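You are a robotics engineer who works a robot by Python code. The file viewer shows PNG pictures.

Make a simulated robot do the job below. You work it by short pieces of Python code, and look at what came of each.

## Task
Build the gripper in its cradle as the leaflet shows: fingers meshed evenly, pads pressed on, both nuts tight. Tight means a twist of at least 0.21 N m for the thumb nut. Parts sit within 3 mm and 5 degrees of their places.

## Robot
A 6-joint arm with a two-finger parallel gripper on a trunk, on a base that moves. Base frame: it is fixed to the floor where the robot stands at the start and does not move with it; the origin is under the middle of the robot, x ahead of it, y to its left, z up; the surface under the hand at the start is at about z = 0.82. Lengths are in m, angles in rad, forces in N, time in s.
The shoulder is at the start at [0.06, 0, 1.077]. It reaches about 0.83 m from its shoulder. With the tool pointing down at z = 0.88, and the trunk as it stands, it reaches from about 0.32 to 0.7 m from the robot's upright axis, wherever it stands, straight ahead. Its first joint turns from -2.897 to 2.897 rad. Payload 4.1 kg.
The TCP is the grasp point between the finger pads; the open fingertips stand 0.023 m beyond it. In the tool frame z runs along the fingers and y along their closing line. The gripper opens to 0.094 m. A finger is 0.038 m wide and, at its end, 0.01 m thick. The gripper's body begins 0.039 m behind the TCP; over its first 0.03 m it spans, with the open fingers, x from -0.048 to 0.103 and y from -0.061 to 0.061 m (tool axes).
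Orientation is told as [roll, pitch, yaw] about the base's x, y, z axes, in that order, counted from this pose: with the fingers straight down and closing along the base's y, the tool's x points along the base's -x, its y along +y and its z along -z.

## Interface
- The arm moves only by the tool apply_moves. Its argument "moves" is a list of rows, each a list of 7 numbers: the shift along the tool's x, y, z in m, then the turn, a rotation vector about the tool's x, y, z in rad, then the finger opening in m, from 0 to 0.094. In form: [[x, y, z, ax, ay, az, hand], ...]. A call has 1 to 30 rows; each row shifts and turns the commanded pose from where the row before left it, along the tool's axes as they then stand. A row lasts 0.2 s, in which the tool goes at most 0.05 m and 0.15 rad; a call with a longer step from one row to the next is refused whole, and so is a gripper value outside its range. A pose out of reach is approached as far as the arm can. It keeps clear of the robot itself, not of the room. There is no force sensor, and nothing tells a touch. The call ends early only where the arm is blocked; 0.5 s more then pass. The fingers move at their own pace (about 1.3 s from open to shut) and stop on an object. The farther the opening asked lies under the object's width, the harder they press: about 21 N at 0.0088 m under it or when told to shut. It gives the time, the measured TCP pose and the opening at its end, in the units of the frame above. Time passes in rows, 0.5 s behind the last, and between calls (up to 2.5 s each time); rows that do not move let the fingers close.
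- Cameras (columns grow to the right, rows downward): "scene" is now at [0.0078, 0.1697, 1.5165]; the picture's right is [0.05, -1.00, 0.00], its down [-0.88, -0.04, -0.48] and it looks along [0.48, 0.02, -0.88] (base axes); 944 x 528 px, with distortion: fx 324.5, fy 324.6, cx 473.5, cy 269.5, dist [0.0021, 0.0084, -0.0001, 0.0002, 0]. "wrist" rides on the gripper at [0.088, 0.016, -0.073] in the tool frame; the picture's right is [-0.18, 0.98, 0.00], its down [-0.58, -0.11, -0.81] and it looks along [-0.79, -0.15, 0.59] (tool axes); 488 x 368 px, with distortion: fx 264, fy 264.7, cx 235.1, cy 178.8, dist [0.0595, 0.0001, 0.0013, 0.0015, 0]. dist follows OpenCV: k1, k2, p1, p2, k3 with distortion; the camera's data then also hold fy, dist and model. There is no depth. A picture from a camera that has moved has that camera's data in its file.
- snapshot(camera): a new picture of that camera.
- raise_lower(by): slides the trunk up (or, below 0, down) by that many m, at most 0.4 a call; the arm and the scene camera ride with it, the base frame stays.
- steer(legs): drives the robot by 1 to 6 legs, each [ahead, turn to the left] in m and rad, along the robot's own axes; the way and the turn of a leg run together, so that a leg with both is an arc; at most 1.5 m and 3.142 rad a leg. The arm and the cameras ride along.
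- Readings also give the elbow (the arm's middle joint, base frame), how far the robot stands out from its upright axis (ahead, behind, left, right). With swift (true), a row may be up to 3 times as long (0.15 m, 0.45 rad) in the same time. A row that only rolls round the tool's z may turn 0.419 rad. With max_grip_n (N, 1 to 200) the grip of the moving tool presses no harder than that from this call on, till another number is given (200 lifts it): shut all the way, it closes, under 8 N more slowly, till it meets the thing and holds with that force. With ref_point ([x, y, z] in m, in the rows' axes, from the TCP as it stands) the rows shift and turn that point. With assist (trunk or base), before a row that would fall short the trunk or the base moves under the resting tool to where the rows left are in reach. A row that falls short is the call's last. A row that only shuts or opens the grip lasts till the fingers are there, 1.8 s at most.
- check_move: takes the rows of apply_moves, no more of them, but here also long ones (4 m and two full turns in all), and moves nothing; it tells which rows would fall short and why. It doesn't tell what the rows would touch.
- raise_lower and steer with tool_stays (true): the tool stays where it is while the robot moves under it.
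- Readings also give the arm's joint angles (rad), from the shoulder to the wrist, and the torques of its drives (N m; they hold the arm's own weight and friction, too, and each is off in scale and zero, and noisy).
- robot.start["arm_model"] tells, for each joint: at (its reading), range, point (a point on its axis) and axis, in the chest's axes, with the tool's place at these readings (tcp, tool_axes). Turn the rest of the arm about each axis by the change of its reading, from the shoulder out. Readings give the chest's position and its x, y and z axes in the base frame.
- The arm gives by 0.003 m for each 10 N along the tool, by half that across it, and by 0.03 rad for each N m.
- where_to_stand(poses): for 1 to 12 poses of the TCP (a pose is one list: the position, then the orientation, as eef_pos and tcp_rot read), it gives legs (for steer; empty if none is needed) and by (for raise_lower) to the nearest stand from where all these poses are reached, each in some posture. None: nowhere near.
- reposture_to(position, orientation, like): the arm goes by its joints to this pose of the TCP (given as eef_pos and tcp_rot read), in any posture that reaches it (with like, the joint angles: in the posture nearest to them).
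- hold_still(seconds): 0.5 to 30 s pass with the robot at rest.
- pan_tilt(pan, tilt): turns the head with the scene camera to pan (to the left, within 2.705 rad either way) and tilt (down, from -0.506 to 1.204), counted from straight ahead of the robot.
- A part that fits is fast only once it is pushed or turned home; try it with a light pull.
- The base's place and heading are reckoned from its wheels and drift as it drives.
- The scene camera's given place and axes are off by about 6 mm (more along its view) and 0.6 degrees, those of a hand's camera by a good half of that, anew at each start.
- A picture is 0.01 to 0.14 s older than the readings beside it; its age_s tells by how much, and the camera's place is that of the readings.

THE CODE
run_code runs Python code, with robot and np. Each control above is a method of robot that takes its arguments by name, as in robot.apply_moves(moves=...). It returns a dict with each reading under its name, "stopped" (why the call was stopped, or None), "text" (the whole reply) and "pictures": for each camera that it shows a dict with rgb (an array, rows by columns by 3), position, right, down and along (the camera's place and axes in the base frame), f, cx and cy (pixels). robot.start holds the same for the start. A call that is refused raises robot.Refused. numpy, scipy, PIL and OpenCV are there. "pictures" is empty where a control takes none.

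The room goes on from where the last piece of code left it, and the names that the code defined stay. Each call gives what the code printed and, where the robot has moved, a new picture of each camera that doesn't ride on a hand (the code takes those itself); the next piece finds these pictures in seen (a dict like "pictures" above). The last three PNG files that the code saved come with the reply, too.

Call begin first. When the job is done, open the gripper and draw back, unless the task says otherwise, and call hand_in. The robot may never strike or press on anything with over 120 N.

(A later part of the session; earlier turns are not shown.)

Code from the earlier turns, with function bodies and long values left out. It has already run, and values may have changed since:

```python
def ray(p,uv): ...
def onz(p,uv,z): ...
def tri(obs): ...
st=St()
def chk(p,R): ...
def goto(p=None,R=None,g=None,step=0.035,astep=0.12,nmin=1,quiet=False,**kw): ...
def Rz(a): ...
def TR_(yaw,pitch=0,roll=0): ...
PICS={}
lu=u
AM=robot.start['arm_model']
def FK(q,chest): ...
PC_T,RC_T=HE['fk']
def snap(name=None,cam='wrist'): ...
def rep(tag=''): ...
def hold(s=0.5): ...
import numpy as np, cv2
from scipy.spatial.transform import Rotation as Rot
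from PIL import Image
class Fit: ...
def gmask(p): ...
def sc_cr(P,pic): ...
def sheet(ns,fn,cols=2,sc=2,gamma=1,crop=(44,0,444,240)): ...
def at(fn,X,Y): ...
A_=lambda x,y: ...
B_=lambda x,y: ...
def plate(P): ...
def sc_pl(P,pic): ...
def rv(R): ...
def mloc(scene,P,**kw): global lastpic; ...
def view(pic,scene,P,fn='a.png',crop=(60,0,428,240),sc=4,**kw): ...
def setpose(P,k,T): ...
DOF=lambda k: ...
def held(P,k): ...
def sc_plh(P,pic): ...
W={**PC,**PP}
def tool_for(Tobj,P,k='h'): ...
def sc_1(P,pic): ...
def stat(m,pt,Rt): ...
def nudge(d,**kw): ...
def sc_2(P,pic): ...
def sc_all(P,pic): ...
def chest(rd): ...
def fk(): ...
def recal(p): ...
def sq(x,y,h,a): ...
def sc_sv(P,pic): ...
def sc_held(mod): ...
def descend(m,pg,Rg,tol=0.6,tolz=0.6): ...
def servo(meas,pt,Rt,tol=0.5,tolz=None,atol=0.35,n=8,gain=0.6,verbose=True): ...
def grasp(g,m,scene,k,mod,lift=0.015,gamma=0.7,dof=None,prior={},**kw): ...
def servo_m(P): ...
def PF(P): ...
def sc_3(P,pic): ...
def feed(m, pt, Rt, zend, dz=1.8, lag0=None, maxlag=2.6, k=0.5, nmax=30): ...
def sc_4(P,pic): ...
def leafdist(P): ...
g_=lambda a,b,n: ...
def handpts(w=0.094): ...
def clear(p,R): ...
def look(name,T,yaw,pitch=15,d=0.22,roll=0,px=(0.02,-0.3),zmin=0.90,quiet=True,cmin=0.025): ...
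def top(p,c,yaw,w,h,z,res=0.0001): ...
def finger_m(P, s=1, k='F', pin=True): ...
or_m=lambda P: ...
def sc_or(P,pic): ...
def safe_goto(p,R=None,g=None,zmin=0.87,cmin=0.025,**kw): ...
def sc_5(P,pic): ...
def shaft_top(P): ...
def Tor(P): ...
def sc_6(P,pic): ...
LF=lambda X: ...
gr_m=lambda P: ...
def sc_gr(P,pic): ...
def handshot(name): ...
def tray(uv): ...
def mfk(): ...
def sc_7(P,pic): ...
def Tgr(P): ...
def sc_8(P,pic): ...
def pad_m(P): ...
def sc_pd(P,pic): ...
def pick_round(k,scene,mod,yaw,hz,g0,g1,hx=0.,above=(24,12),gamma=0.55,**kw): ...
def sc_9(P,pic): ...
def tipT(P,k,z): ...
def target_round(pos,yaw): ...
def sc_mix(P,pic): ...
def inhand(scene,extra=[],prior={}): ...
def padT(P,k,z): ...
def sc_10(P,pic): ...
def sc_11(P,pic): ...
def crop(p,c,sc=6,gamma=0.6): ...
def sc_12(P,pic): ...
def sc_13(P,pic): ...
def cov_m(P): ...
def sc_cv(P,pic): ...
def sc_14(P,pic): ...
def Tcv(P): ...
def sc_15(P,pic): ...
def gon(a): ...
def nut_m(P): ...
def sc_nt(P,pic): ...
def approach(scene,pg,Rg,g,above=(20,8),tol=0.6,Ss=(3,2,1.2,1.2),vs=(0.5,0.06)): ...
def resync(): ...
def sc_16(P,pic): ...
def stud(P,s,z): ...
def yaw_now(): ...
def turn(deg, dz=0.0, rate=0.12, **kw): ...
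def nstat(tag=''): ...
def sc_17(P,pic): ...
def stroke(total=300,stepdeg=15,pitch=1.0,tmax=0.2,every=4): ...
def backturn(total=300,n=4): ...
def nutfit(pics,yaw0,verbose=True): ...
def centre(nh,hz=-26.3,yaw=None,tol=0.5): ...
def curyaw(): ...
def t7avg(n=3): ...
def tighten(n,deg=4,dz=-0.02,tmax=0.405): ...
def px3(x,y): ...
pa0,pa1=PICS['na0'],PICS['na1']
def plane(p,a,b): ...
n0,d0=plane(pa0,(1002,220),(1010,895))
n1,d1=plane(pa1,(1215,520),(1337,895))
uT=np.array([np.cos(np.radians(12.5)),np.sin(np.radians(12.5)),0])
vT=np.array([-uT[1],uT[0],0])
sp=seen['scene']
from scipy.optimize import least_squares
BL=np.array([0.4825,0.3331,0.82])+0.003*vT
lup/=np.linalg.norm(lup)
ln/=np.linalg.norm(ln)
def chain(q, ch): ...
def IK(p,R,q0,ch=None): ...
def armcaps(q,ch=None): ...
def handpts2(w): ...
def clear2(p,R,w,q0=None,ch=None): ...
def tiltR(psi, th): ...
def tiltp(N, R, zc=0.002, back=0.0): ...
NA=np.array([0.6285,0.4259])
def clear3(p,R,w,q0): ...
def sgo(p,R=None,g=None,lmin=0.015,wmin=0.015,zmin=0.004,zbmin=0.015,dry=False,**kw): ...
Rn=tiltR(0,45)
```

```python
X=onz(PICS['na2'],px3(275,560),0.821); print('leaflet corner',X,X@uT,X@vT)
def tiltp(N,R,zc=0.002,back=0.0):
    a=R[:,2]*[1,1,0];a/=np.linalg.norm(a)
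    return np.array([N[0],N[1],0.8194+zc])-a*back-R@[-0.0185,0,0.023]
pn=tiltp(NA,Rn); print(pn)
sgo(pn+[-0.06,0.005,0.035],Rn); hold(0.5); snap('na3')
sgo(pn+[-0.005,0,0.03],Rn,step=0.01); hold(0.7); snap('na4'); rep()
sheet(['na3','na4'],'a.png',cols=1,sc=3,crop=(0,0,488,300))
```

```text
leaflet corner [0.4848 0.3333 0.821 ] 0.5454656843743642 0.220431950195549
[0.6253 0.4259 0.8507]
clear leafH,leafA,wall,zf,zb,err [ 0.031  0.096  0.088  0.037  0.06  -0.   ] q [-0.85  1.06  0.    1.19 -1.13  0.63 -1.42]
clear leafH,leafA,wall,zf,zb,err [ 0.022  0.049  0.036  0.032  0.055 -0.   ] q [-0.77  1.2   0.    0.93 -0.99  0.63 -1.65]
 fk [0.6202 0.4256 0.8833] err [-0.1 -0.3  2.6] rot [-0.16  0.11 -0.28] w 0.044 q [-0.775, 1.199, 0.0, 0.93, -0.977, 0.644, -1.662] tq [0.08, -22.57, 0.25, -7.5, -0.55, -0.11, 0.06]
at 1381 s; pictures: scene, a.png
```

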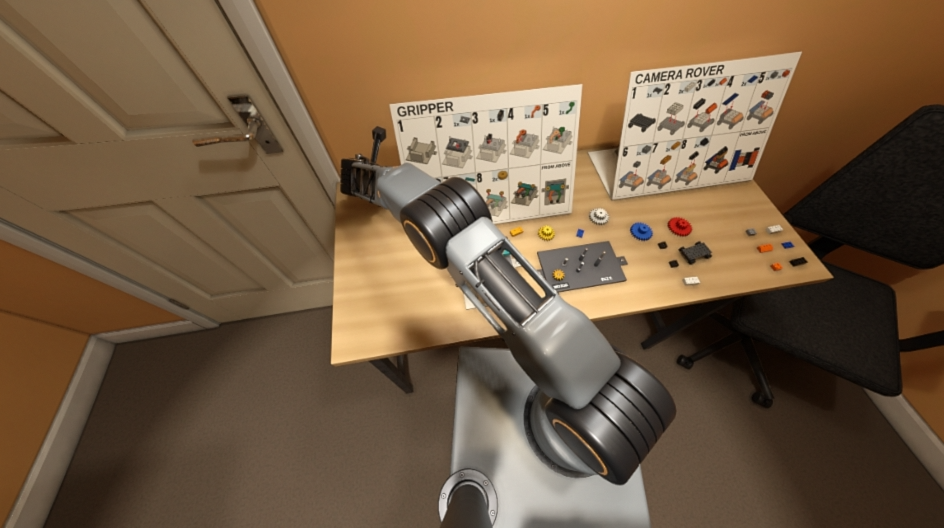

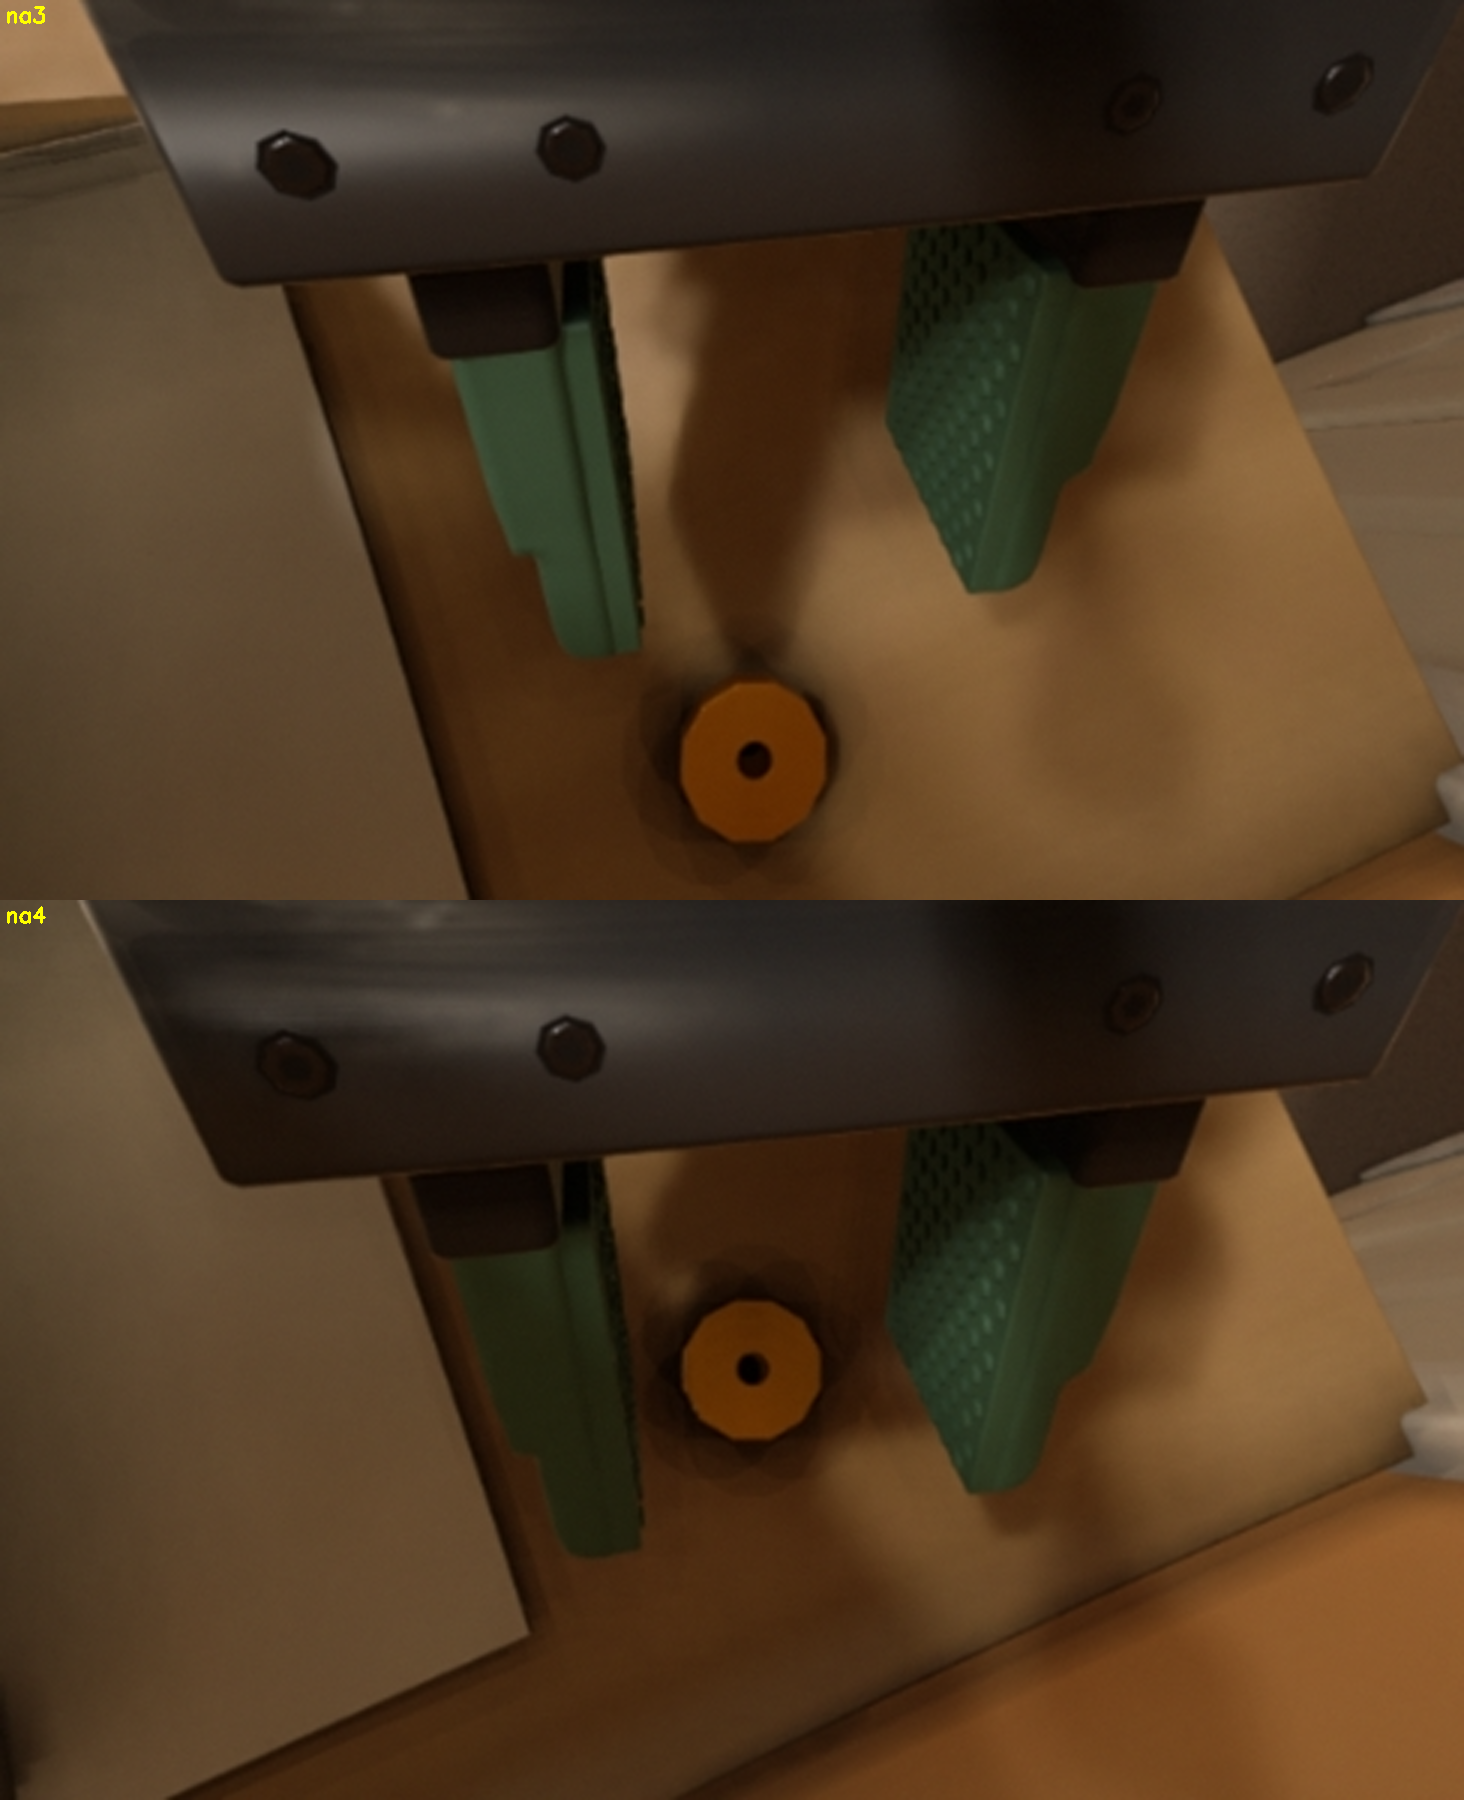

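```python
P=dict(W); P['Nx'],P['Ny'],P['Nz']=628.5,425.9,819.4
print(tri([(PICS['na3'],px3(754,760)),(PICS['na4'],px3(752,468))]))
for rz in (-10,0,10):
    P['Nrz']=rz
    f=Fit(sc_nt,P,[PICS['na3'],PICS['na4']],(PC_T,RC_T),gmask).run(['Nx','Ny','Nz','Nrz'],Ss=(5,3,2,1.2,1.2),pv=False)
Image.fromarray(np.vstack([f.draw(0,crop=(160,0,328,140),sc=6),f.draw(1,crop=(160,80,328,220),sc=6)])).save('a.png')
```

```text
(array([0.6274, 0.4256, 0.8349]), [array([-0.6,  0. ]), array([ 0.5, -0. ])])
n [83, 84] med|r| [0.31, 0.44]
Nx 627.57(0.10)  Ny 425.65(0.08)  Nz 821.29(0.37)  Nrz -9.60(1.83)
n [84, 83] med|r| [0.33, 0.45]
Nx 627.55(0.10)  Ny 425.65(0.08)  Nz 821.38(0.37)  Nrz -6.13(1.84)
n [84, 87] med|r| [0.31, 0.42]
Nx 627.55(0.10)  Ny 425.66(0.08)  Nz 821.32(0.37)  Nrz 16.68(1.82)
at 1381 s; pictures: a.png
```

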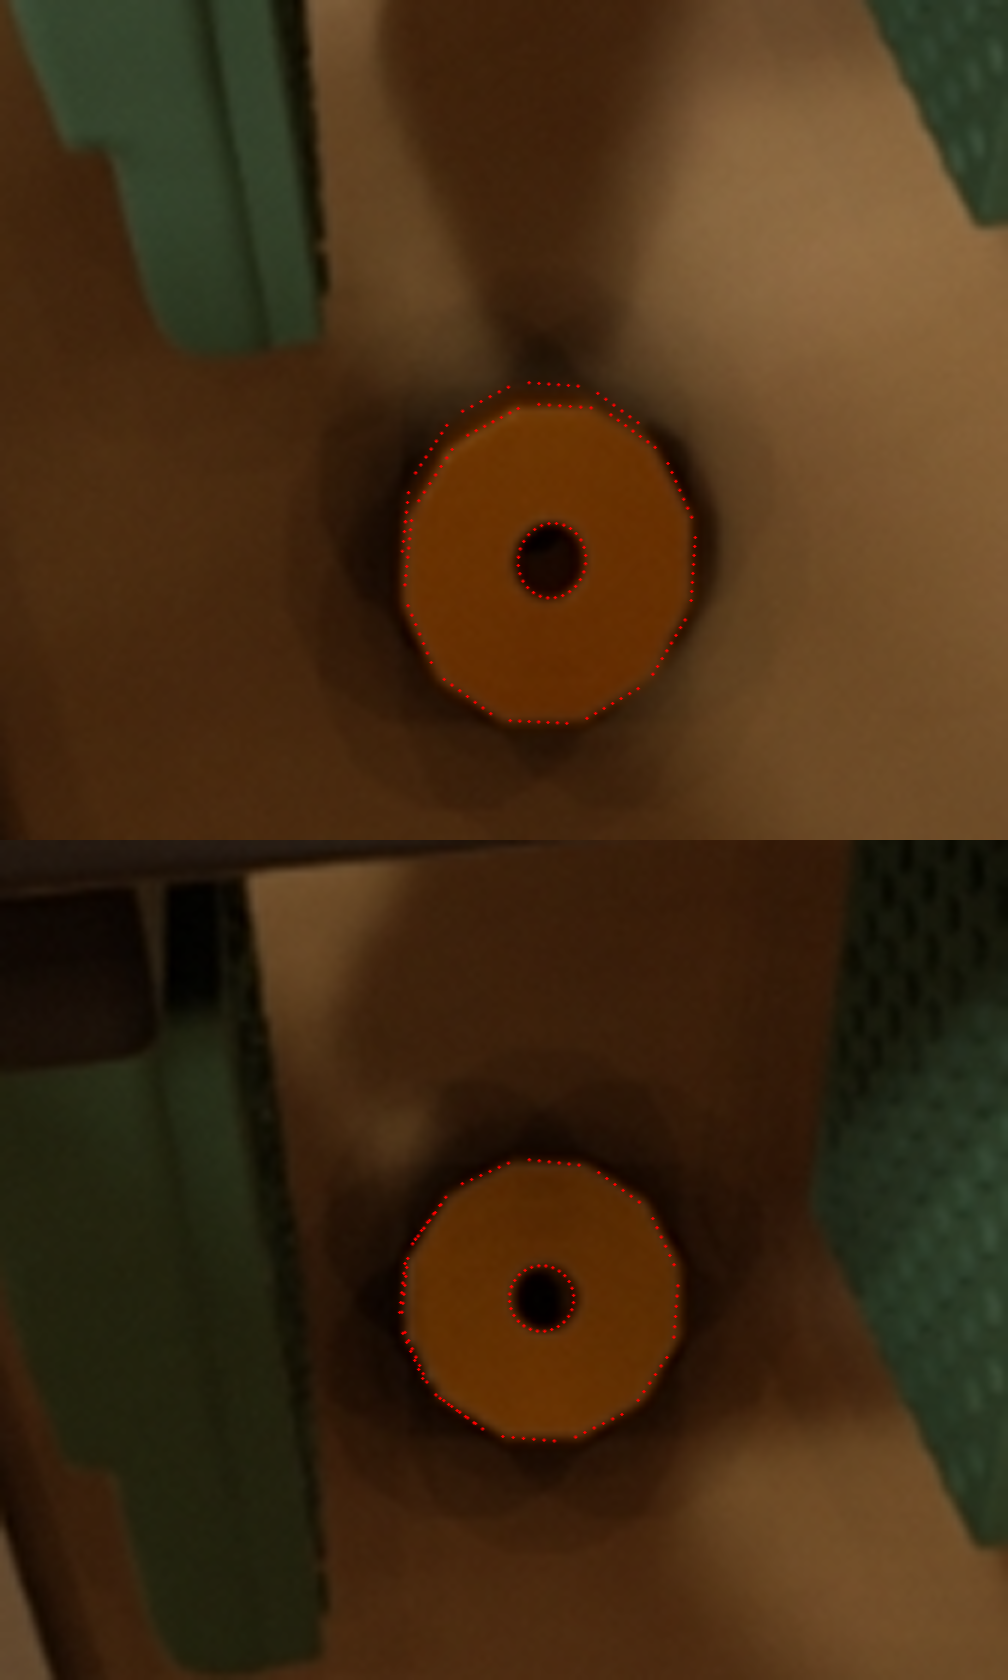

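```python
resync()
NA=np.array([0.62755,0.42565]); Rn=tiltR(-9,45)
pn=tiltp(NA,Rn,zc=0.0019+0.002)
sgo(pn+[0,0,0.02],Rn,step=0.005,astep=0.04); hold(.5)
servo(mfk,pn*1e3+[0,0,20],Rn,tol=0.8,n=3)
snap('na5')
goto(st.p+[0,0,-0.012],step=0.004,quiet=True); hold(.5)
servo(mfk,pn*1e3+[0,0,8],Rn,tol=0.8,n=3)
snap('na6')
P['Nrz']=-10
f=Fit(sc_nt,P,[PICS['na3'],PICS['na4'],PICS['na5'],PICS['na6']],(PC_T,RC_T),gmask).run(['Nx','Ny','Nz','Nrz'],Ss=(5,3,2,1.2,1.2),pv=False)
f6=Fit(sc_nt,f.P,[PICS['na6']],(PC_T,RC_T),gmask).run(['Nx','Ny','Nz'],Ss=(3,2,1.2,1.2),pv=False)
Image.fromarray(f.draw(3,crop=(100,0,388,240),sc=4)).save('a.png'); rep()
```

```text
resync [-0.1 -0.3  2.6] [-0.16  0.11 -0.28]
clear leafH,leafA,wall,zf,zb,err [ 0.023  0.051  0.032  0.024  0.047 -0.   ] q [-0.79  1.31  0.    0.74 -0.92  0.8  -1.62]
 servo 2 err [0.32 0.54 0.52] [0.11 0.02 0.09] cmd-true [ 0.3 -0.2  1.4]
 servo 1 err [-0.06 -0.   -0.6 ] [-0.03  0.07  0.12] cmd-true [ 0.5 -0.1  0.3]
n [85, 83, 84, 94] med|r| [0.59, 0.46, 0.4, 0.29]
Nx 627.14(0.06)  Ny 425.79(0.06)  Nz 822.45(0.27)  Nrz -9.43(1.29)
n [92] med|r| [0.12]
Nx 627.11(0.07)  Ny 426.09(0.10)  Nz 821.53(0.56)
 fk [0.6245 0.4261 0.8612] err [-0.5  0.1 -0.3] rot [0.31 0.07 0.14] w 0.044 q [-0.791, 1.34, 0.0, 0.721, -0.93, 0.801, -1.611] tq [0.17, -23.2, 0.42, -7.42, -0.62, -0.06, 0.07]
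at 1387 s; pictures: scene, a.png
```

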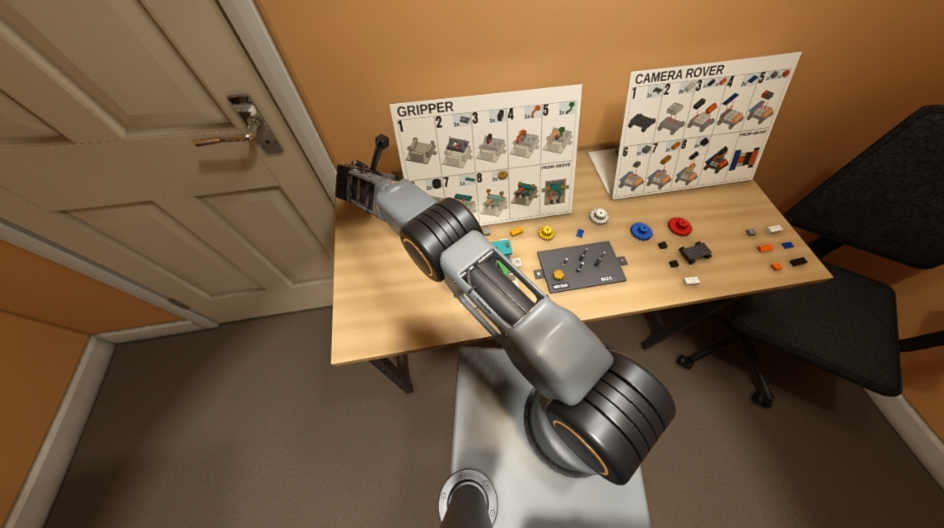

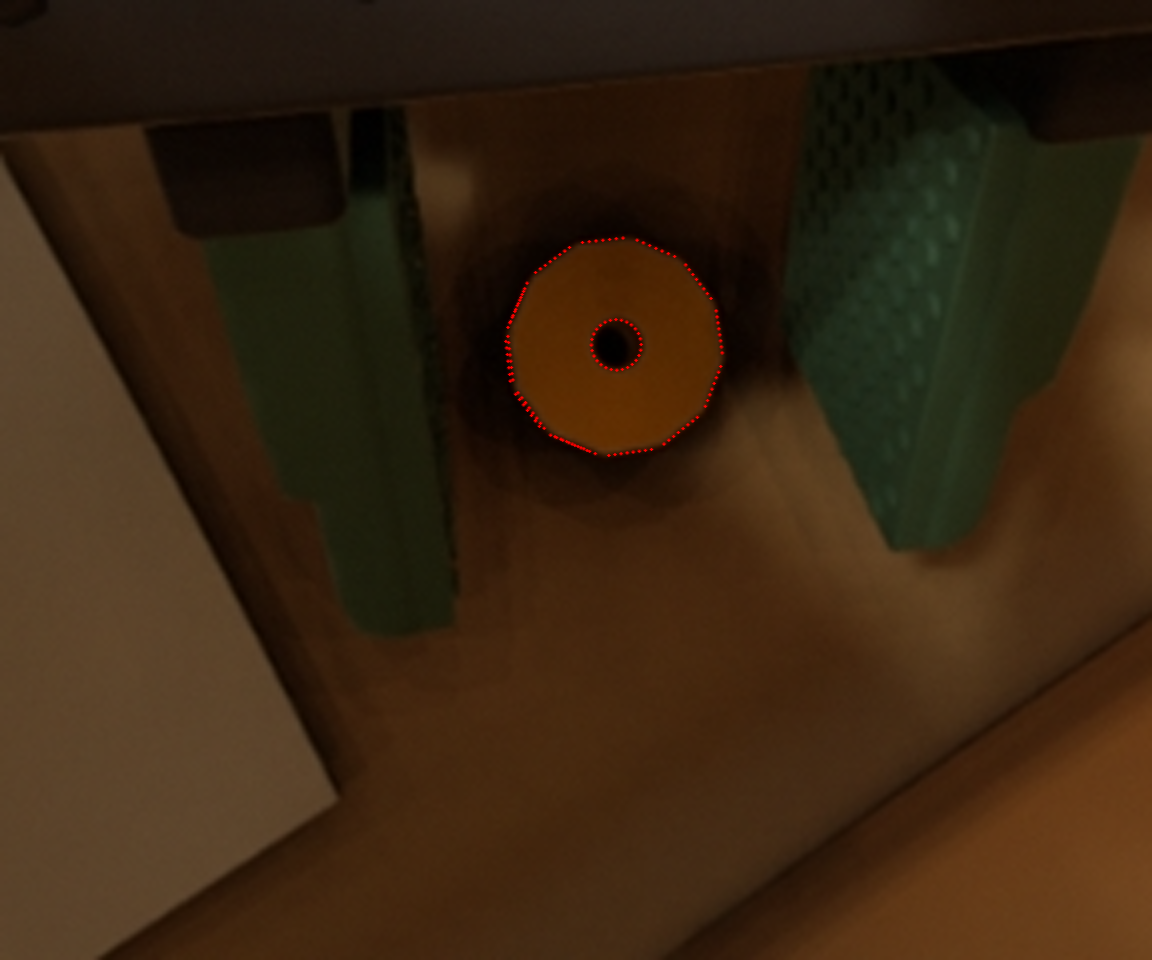

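```python
for i in range(4):
    e=pn*1e3-fk()[0]*1e3
    goto(st.p+np.array([0.5*e[0],0.5*e[1],max(e[2],-2.1)])*1e-3,quiet=True); hold(.5)
    print(np.round(fk()[0]*1e3-pn*1e3,1),np.round((st.p-fk()[0])*1e3,1),st.last['joint torques'])
snap('na7')
goto(g=0.010,quiet=True); hold(0.8); rep('gripped'); snap('na8')
pgrip=fk()
goto(st.p+[0,0,0.012],step=0.004,quiet=True); hold(.6); rep('lifted'); snap('na9')
sheet(['na7','na8','na9'],'a.png',cols=2,sc=3,gamma=0.6,crop=(120,20,380,240))
```

```text
[-0.1 -0.3  6.2] [0.6 0.3 0.6] [0.15, -22.95, 0.54, -7.67, -0.61, -0.05, 0.05]
[ 0.2 -0.1  3.6] [0.3 0.2 1.1] [0.11, -23.11, 0.36, -7.43, -0.6, -0.08, 0.05]
[ 0.2 -0.   1.8] [0.3 0.1 0.8] [0.15, -22.97, 0.36, -7.59, -0.63, -0.06, 0.05]
[0.2 0.7 0.4] [ 0.2 -0.6  0.4] [0.27, -22.96, 0.36, -7.4, -0.62, -0.07, 0.06]
gripped fk [0.6245 0.4269 0.8522] err [-0.3  0.6 -1.2] rot [0.23 0.06 0.17] w 0.0252 q [-0.792, 1.367, 0.0, 0.696, -0.932, 0.801, -1.609] tq [0.38, -22.8, 0.37, -7.56, -0.61, -0.01, 0.06]
lifted fk [0.6245 0.4267 0.865 ] err [-0.3  0.4 -0.4] rot [0.13 0.08 0.14] w 0.0252 q [-0.792, 1.335, 0.0, 0.719, -0.925, 0.808, -1.62] tq [0.2, -23.13, 0.36, -7.62, -0.66, -0.09, 0.08]
at 1394 s; pictures: scene, a.png
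```

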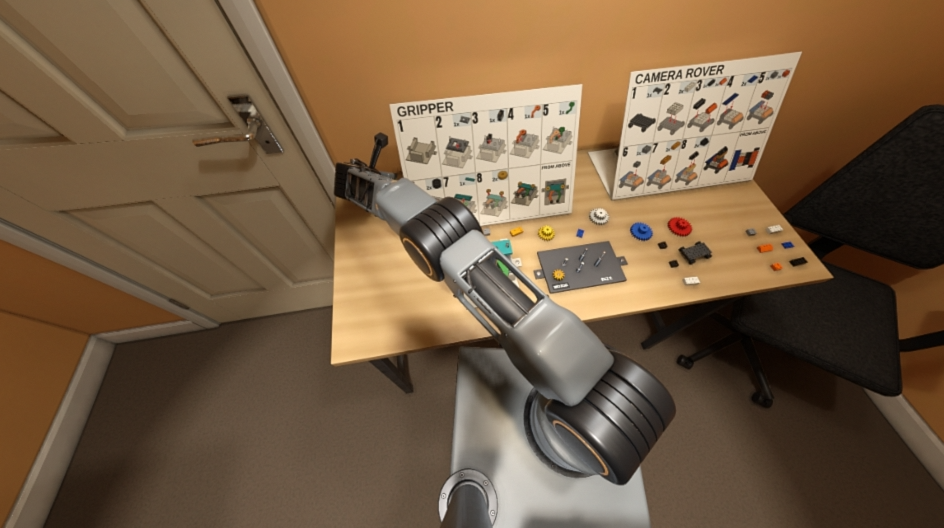

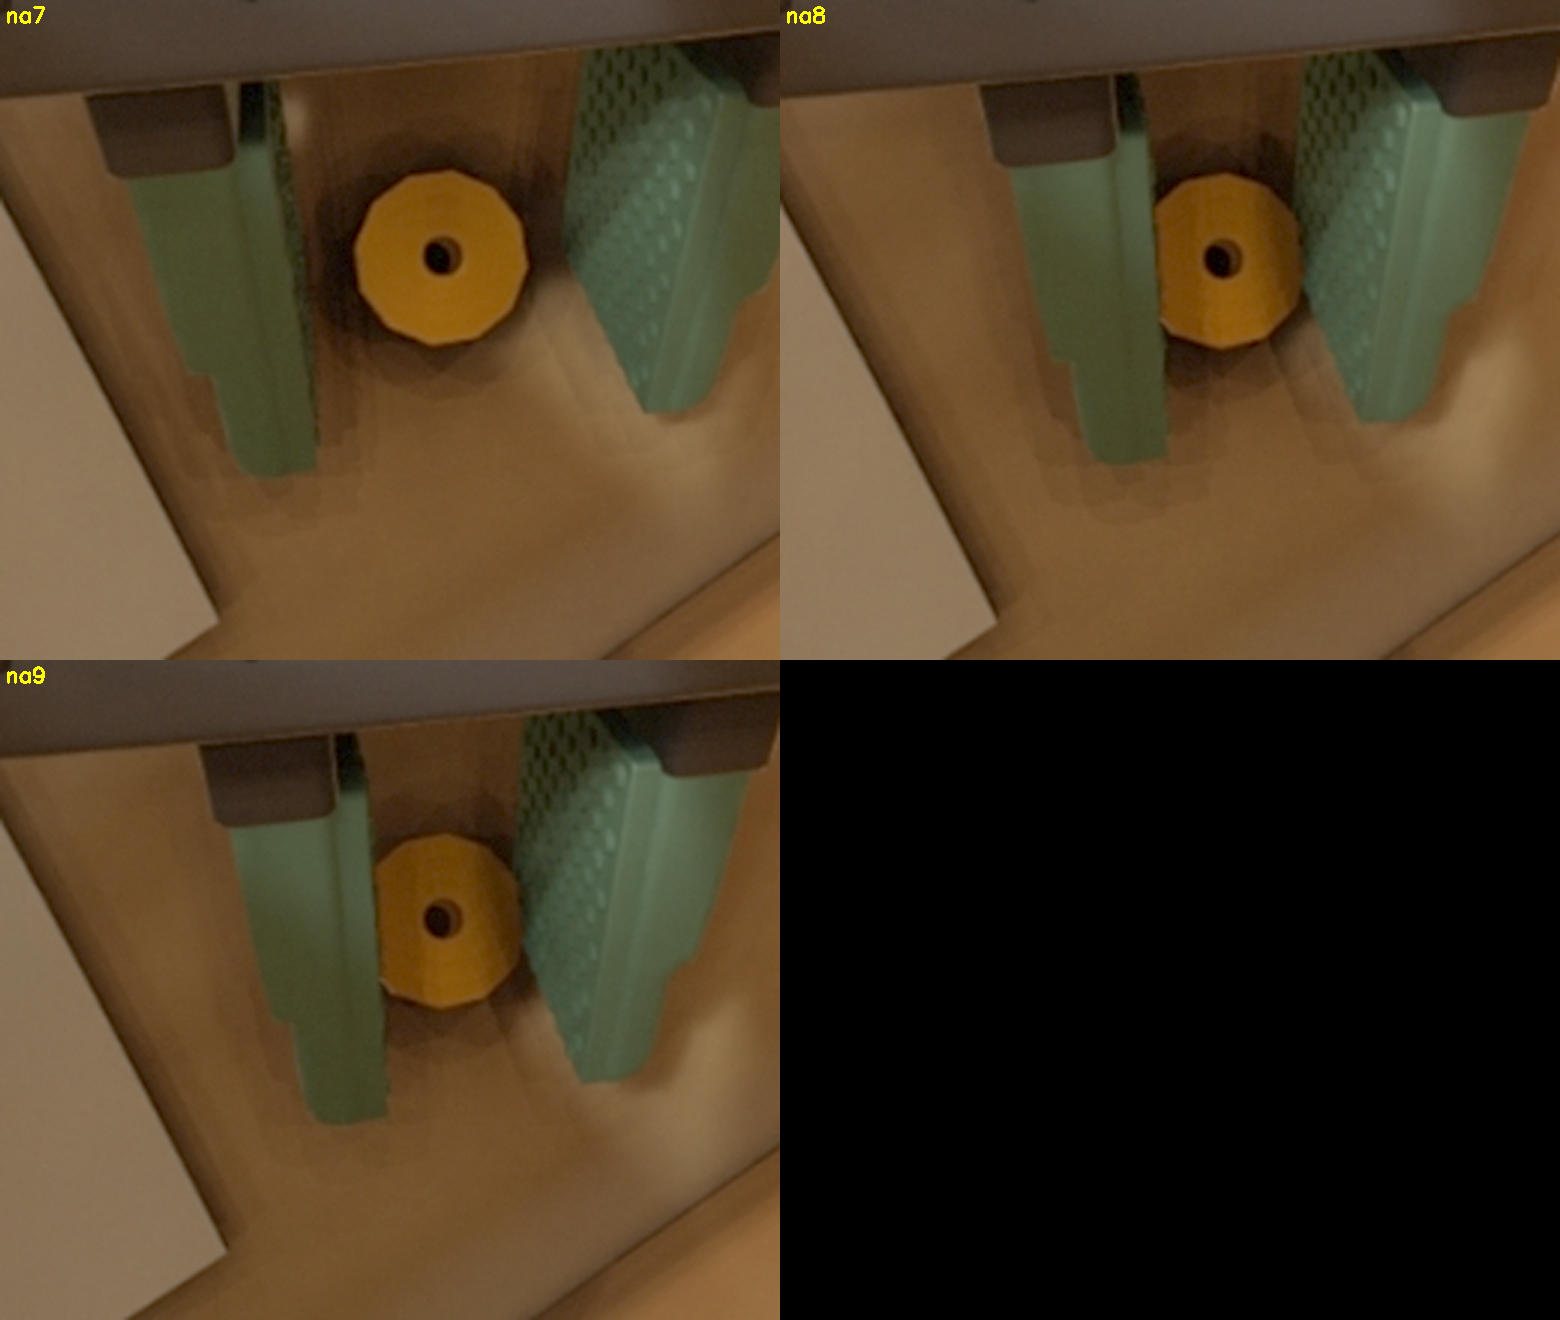

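```python
sgo([0.56,0.435,0.868],step=0.012)
sgo([0.43,0.425,0.866],step=0.015); hold(.6); rep(); resync()
snap('nb5')
for i in range(9):
    z=fk()[0][2]*1e3
    goto(st.p+[0,0,-0.003 if z>857 else -0.0013],quiet=True); hold(.5)
    print(np.round(fk()[0]*1e3,1),np.round((st.p-fk()[0])*1e3,1),st.last['joint torques'],st.last['gripper_width'])
    if (st.p-fk()[0])[2]<-0.0016 or fk()[0][2]<0.8495: break
snap('nb6')
sheet(['nb5','nb6'],'a.png',cols=2,sc=3,gamma=0.8,crop=(120,20,380,240))
```

```text
clear leafH,leafA,wall,zf,zb,err [ 0.031  0.062  0.038  0.017  0.04  -0.   ] q [-0.88  1.16  0.    1.06 -1.06  0.78 -1.36]
clear leafH,leafA,wall,zf,zb,err [ 0.031  0.117  0.106  0.017  0.04  -0.   ] q [-1.07  0.93  0.    1.54 -1.21  0.8  -0.96]
 fk [0.4291 0.423  0.8647] err [-0.9 -2.  -1.3] rot [0.1  0.06 0.27] w 0.0252 q [-1.065, 0.929, 0.0, 1.557, -1.225, 0.787, -0.948] tq [-0.05, -18.79, 0.29, -5.95, -0.52, 0.46, 0.05]
resync [-0.9 -2.  -1.3] [0.1  0.06 0.27]
[429.4 423.9 861.2] [-0.3 -0.8  0.6] [0.09, -18.92, 0.34, -5.88, -0.5, 0.51, 0.06] 0.0252
[429.8 425.1 858.9] [-0.6 -2.1 -0.1] [0.13, -18.86, 0.29, -5.89, -0.52, 0.52, 0.06] 0.0252
[430.4 425.5 856.4] [-1.3 -2.4 -0.6] [0.19, -19.38, 0.25, -5.73, -0.53, 0.5, 0.05] 0.0252
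[430.1 424.8 855.3] [-1.  -1.7 -0.8] [0.21, -18.98, 0.28, -5.72, -0.52, 0.48, 0.08] 0.0252
[430.2 425.  853.9] [-1.1 -1.9 -0.8] [0.1, -19.42, 0.35, -5.72, -0.51, 0.49, 0.07] 0.0252
[430.  425.5 852.9] [-0.9 -2.5 -1.1] [0.09, -19.36, 0.35, -5.8, -0.51, 0.48, 0.06] 0.0252
[430.  424.5 852.1] [-0.9 -1.4 -1.5] [0.44, -17.42, 0.4, -4.35, -0.16, 0.47, 0.02] 0.0252
[430.  425.3 852.1] [-0.9 -2.3 -2.8] [-0.12, -16.32, 0.18, -4.3, -0.05, -0.01, 0.04] 0.0252
at 1407 s; pictures: scene, a.png
```

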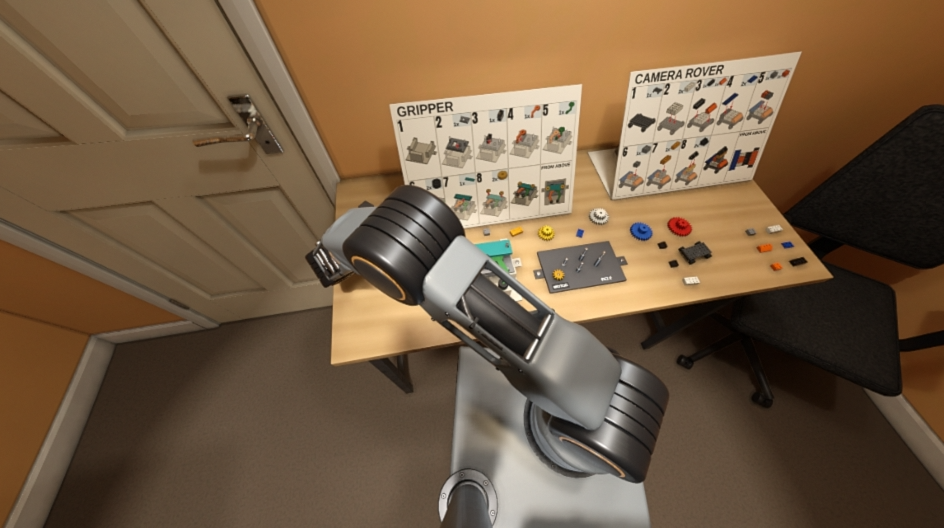

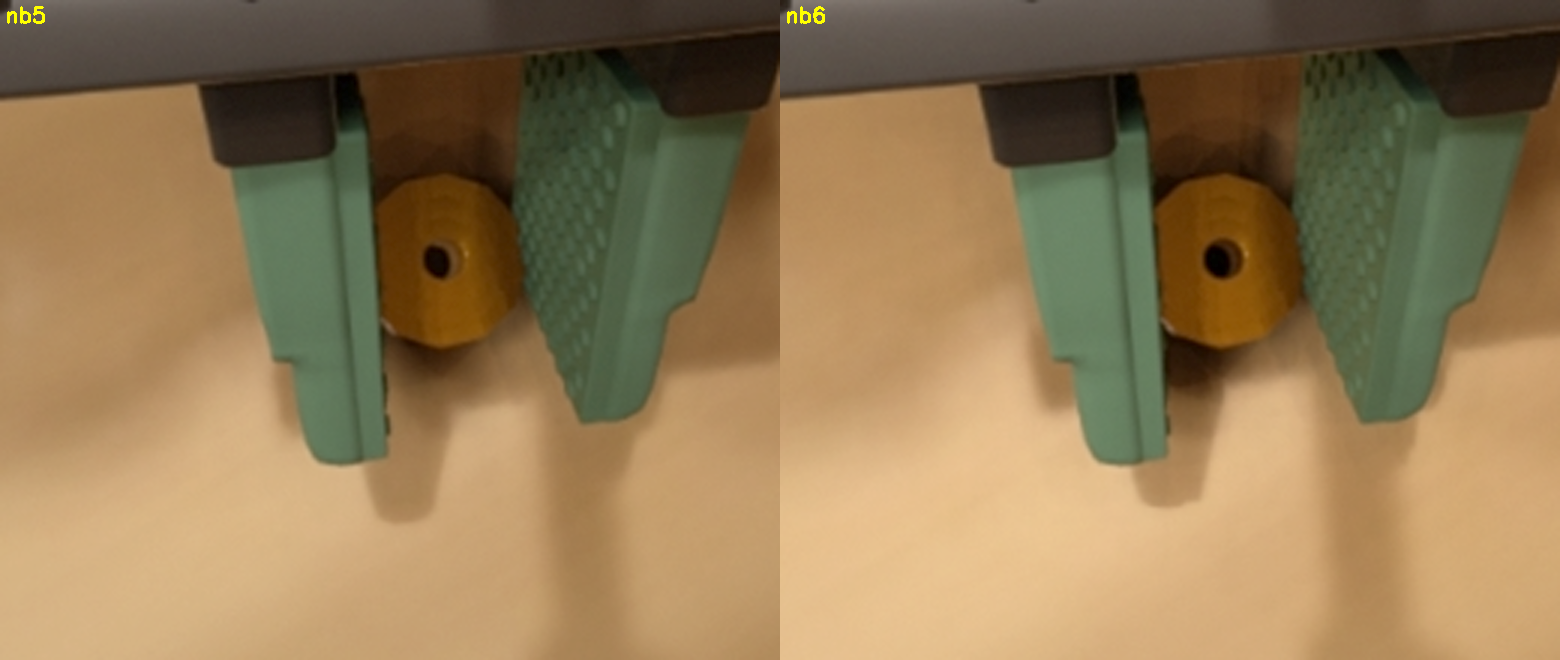

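```python
goto(st.p+[0,0,0.0016],quiet=True); hold(.5)
goto(g=0.044,quiet=True); hold(.5); snap('nb7')
goto(st.p+[0,0,0.06],step=0.008,quiet=True); hold(.5); resync()
sgo([0.41,0.42,0.93],TR_(171)); hold(.5); resync()
TB=np.array([0.433,0.4245,0.826])
pb=[look('nb8',TB,171,pitch=0,d=0.2,zmin=0.86),look('nb9',TB,110,pitch=0,d=0.2,zmin=0.86),look('nb10',TB,50,pitch=0,d=0.2,zmin=0.86)]
P=dict(W); P['Nx'],P['Ny'],P['Nz'],P['Nrz']=433,424.5,819.4,-9
f=Fit(sc_nt,P,[p for p in pb if p is not None],(PC_T,RC_T),gmask).run(['Nx','Ny','Nz','Nrz'],Ss=(7,5,3,2,1.2,1.2),pv=False)
Image.fromarray(np.hstack([f.draw(i,crop=(180,40,300,160),sc=5) for i in range(len(f.pics))])).save('a.png')
```

```text
resync [0.4 1.4 0.6] [ 0.08 -0.05 -0.16]
clear leafH,leafA,wall,zf,zb,err [ 0.05   0.141  0.18   0.065  0.092 -0.   ] q [-0.88  0.8   0.    1.38  0.    0.97 -2.11]
resync [0.1 0.7 0.3] [-0.21 -0.13 -0.04]
nb8 too close [0.0093 0.8905]
n [74, 71] med|r| [0.31, 0.29]
Nx 432.59(0.12)  Ny 423.91(0.20)  Nz 819.49(0.28)  Nrz -5.81(2.76)
at 1422 s; pictures: scene, a.png
```

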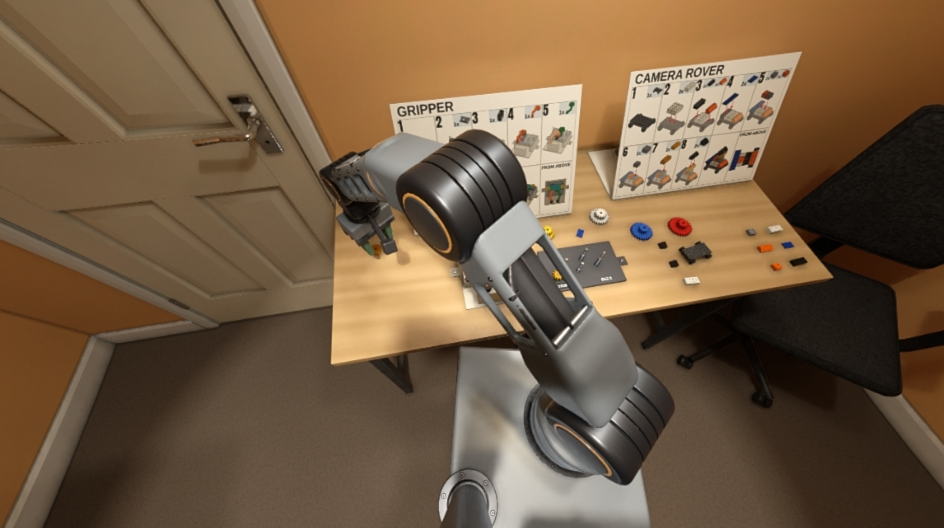

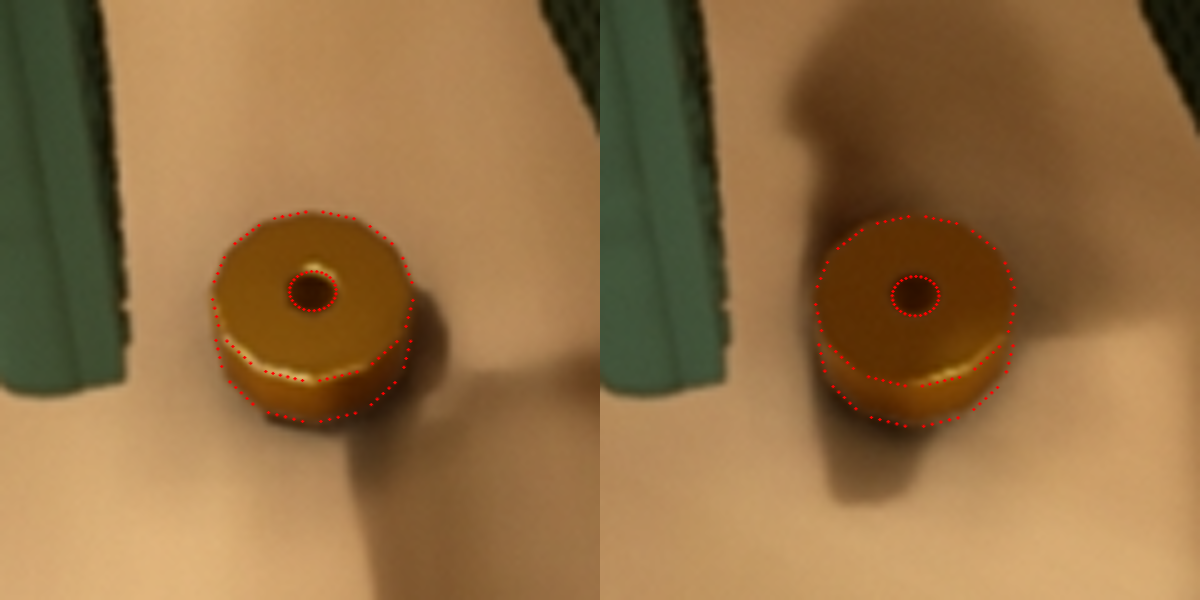

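```python
W['Nx'],W['Ny'],W['Nz'],W['Nrz']=f.P['Nx'],f.P['Ny'],819.4,51.0
resync()
m=pick_round('N',sc_nt,nut_m,51.0,-26.3,0.042,0.005)
grasp(0.005,m,sc_nt,'N',nut_m,dof=['hx','hy','hz'])
```

```text
resync [ 0.3 -1.1  0.5] [-0.04  0.15  0.41]
 servo 0 err [-0.25  0.35 -0.3 ] [-0.34  0.18  0.19] cmd-true [-0.4 -0.2  2.3]
 servo 0 err [ 0.81 -0.02 -0.94] [-0.34  0.18  0.08] cmd-true [ 0.4 -0.2  1.4]
 servo 2 err [ 0.27 -0.55 -0.28] [0.26 0.18 0.15] cmd-true [ 0.6 -0.8 -0.3]
gripped fk [0.4328 0.4248 0.8466] err [-0.1  1.1  0.9] rot [ 0.17 -0.18 -0.03] w 0.0268 q [-0.852, 1.009, 0.0, 1.26, -0.007, 0.874, -0.033] tq [0.16, -20.31, 0.34, -6.34, 0.06, -0.03, 0.05]
before [np.float64(-0.22), np.float64(-0.42), np.float64(-26.59), np.float64(0.3), np.float64(-0.09), np.float64(0.15)]
n [79] med|r| [0.15]
hx -1.86(0.47)  hy 0.26(0.16)  hz -25.60(0.58)
at 1436 s; pictures: scene, a.png
```

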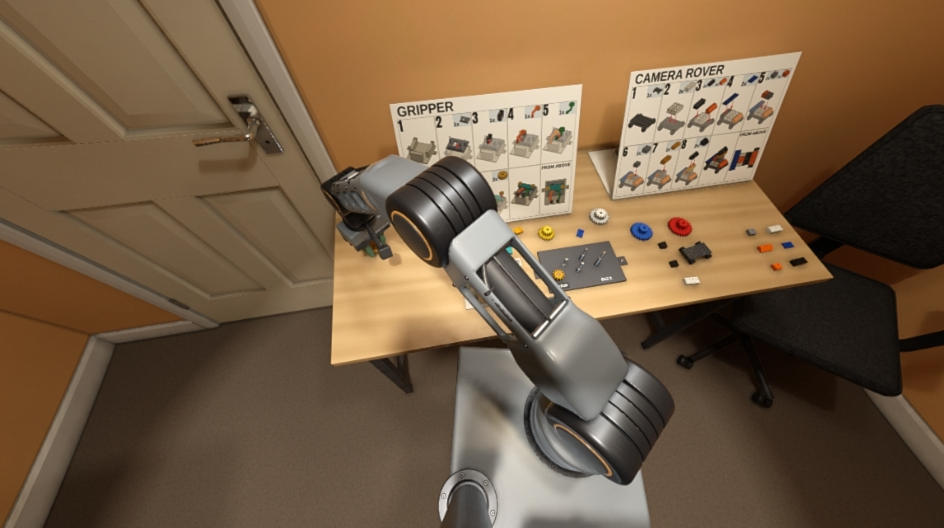

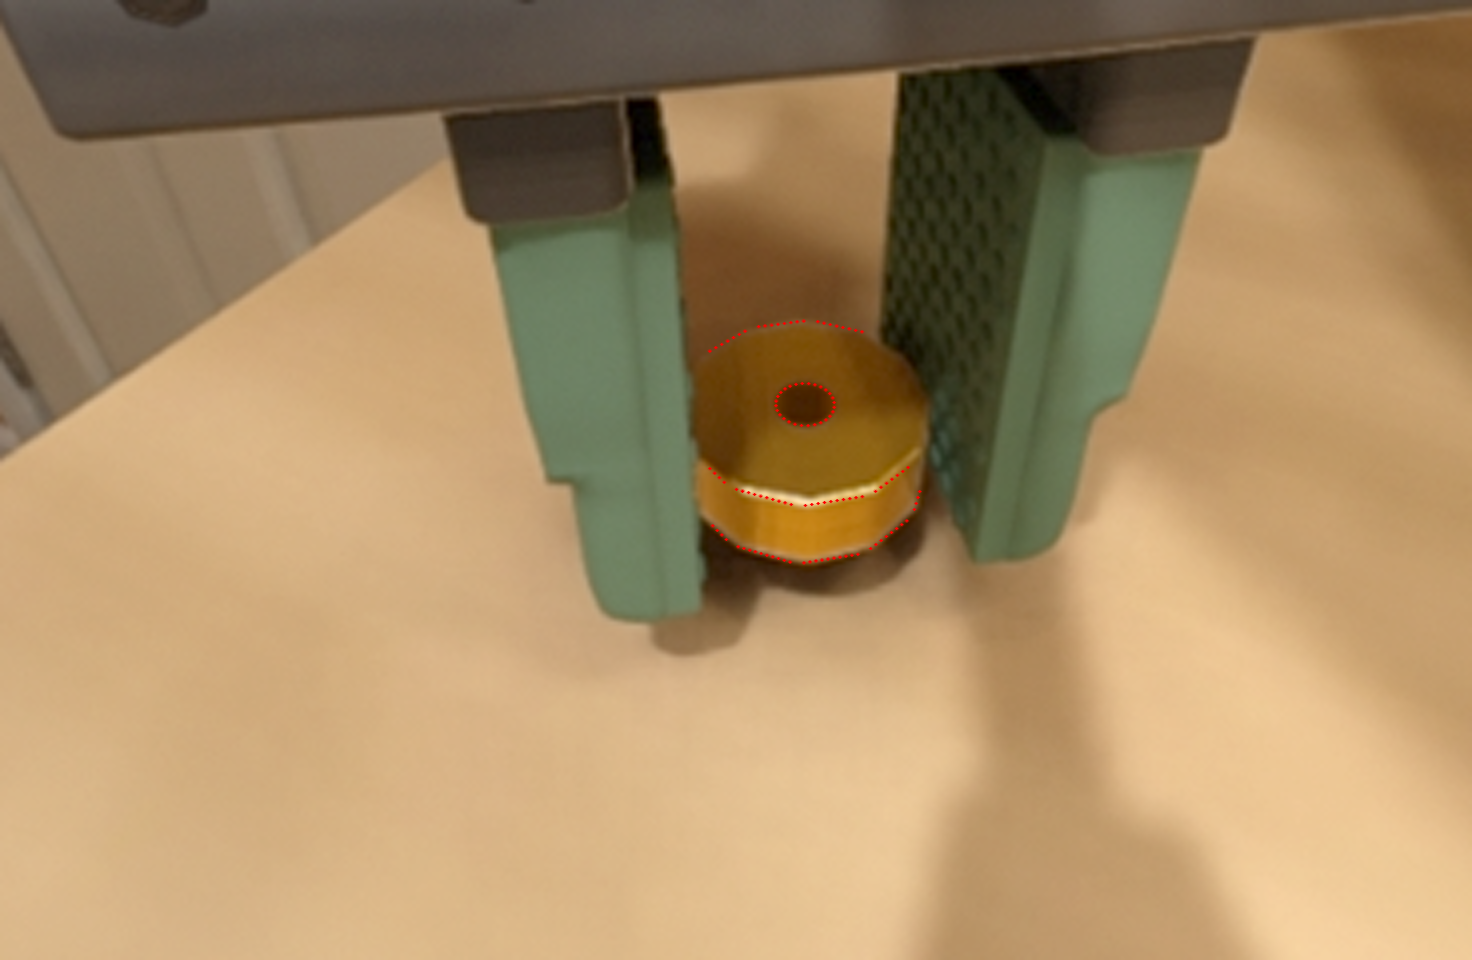

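```python
W['hx'],W['hy'],W['hz'],W['hrx'],W['hry'],W['hrz']=-0.55,0.15,-26.9,0.15,0,0
side=-1
def sc_18(P,pic): return sc_15(P,pic)+[((Rz(P['N1rz']),stud(P,1,P['Kz']+P['Kt'])),nut_m(P),'w')]
W['N1rz']=0.
def sc_19(P,pic): return sc_18(P,pic)+[(held(P,'h'),nut_m(P),'t')]
Rt,pt=target_round(stud(W,side,50.3),171.0); print(pt)
sgo(st.p*[1,1,0]+[0,0,0.98],step=0.02)
sgo([0.39,0.27,0.985],TR_(110))
sgo(pt*1e-3+[0,0,0.045],Rt); hold(.6); resync()
pk=snap('r0')
f=Fit(sc_18,W,[pk],(PC_T,RC_T),gmask).run(['Px','Py','Prz'],Ss=(4,3,2,1.2,1.2),vs=(0.5,0.06))
m=mloc(sc_18,W,vs=(0.5,0.06))
goto(pt*1e-3+[0,0,0.019],step=0.008,quiet=True); hold(.5)
servo(m,pt+[0,0,18],Rt,tol=0.6)
f=Fit(sc_18,W,[pk,lastpic],(PC_T,RC_T),gmask).run(['Px','Py','Prz'],Ss=(3,2,1.2,1.2),vs=(0.5,0.06))
view(lastpic,sc_19,W)
```

```text
[417.5434 105.6827 933.7353]
clear leafH,leafA,wall,zf,zb,err [ 0.071  0.1    0.201  0.03   0.092 -0.   ] q [-0.85  0.78  0.    1.24 -0.01  1.12 -0.04]
clear leafH,leafA,wall,zf,zb,err [ 0.097  0.145  0.209  0.138  0.2   -0.   ] q [-0.69  0.37  0.    1.91  0.    0.86 -1.23]
clear leafH,leafA,wall,zf,zb,err [ 0.104  0.198  0.241  0.136  0.198 -0.   ] q [-0.29  0.24  0.    2.12  0.    0.77 -2.7 ]
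resync [0.1 0.3 0.3] [ 0.19  0.15 -0.28]
n [950] med|r| [0.29]
Px -0.53(0.10)  Py 0.03(0.09)  Prz -0.01(0.08)
 servo 0 err [ 0.34 -0.01  0.65] [-0.22 -0.05  0.26] cmd-true [ 0.3 -0.   1.7]
n [952, 1061] med|r| [0.28, 0.29]
Px -0.53(0.06)  Py 0.04(0.06)  Prz 0.04(0.05)
at 1446 s; pictures: scene, a.png
```

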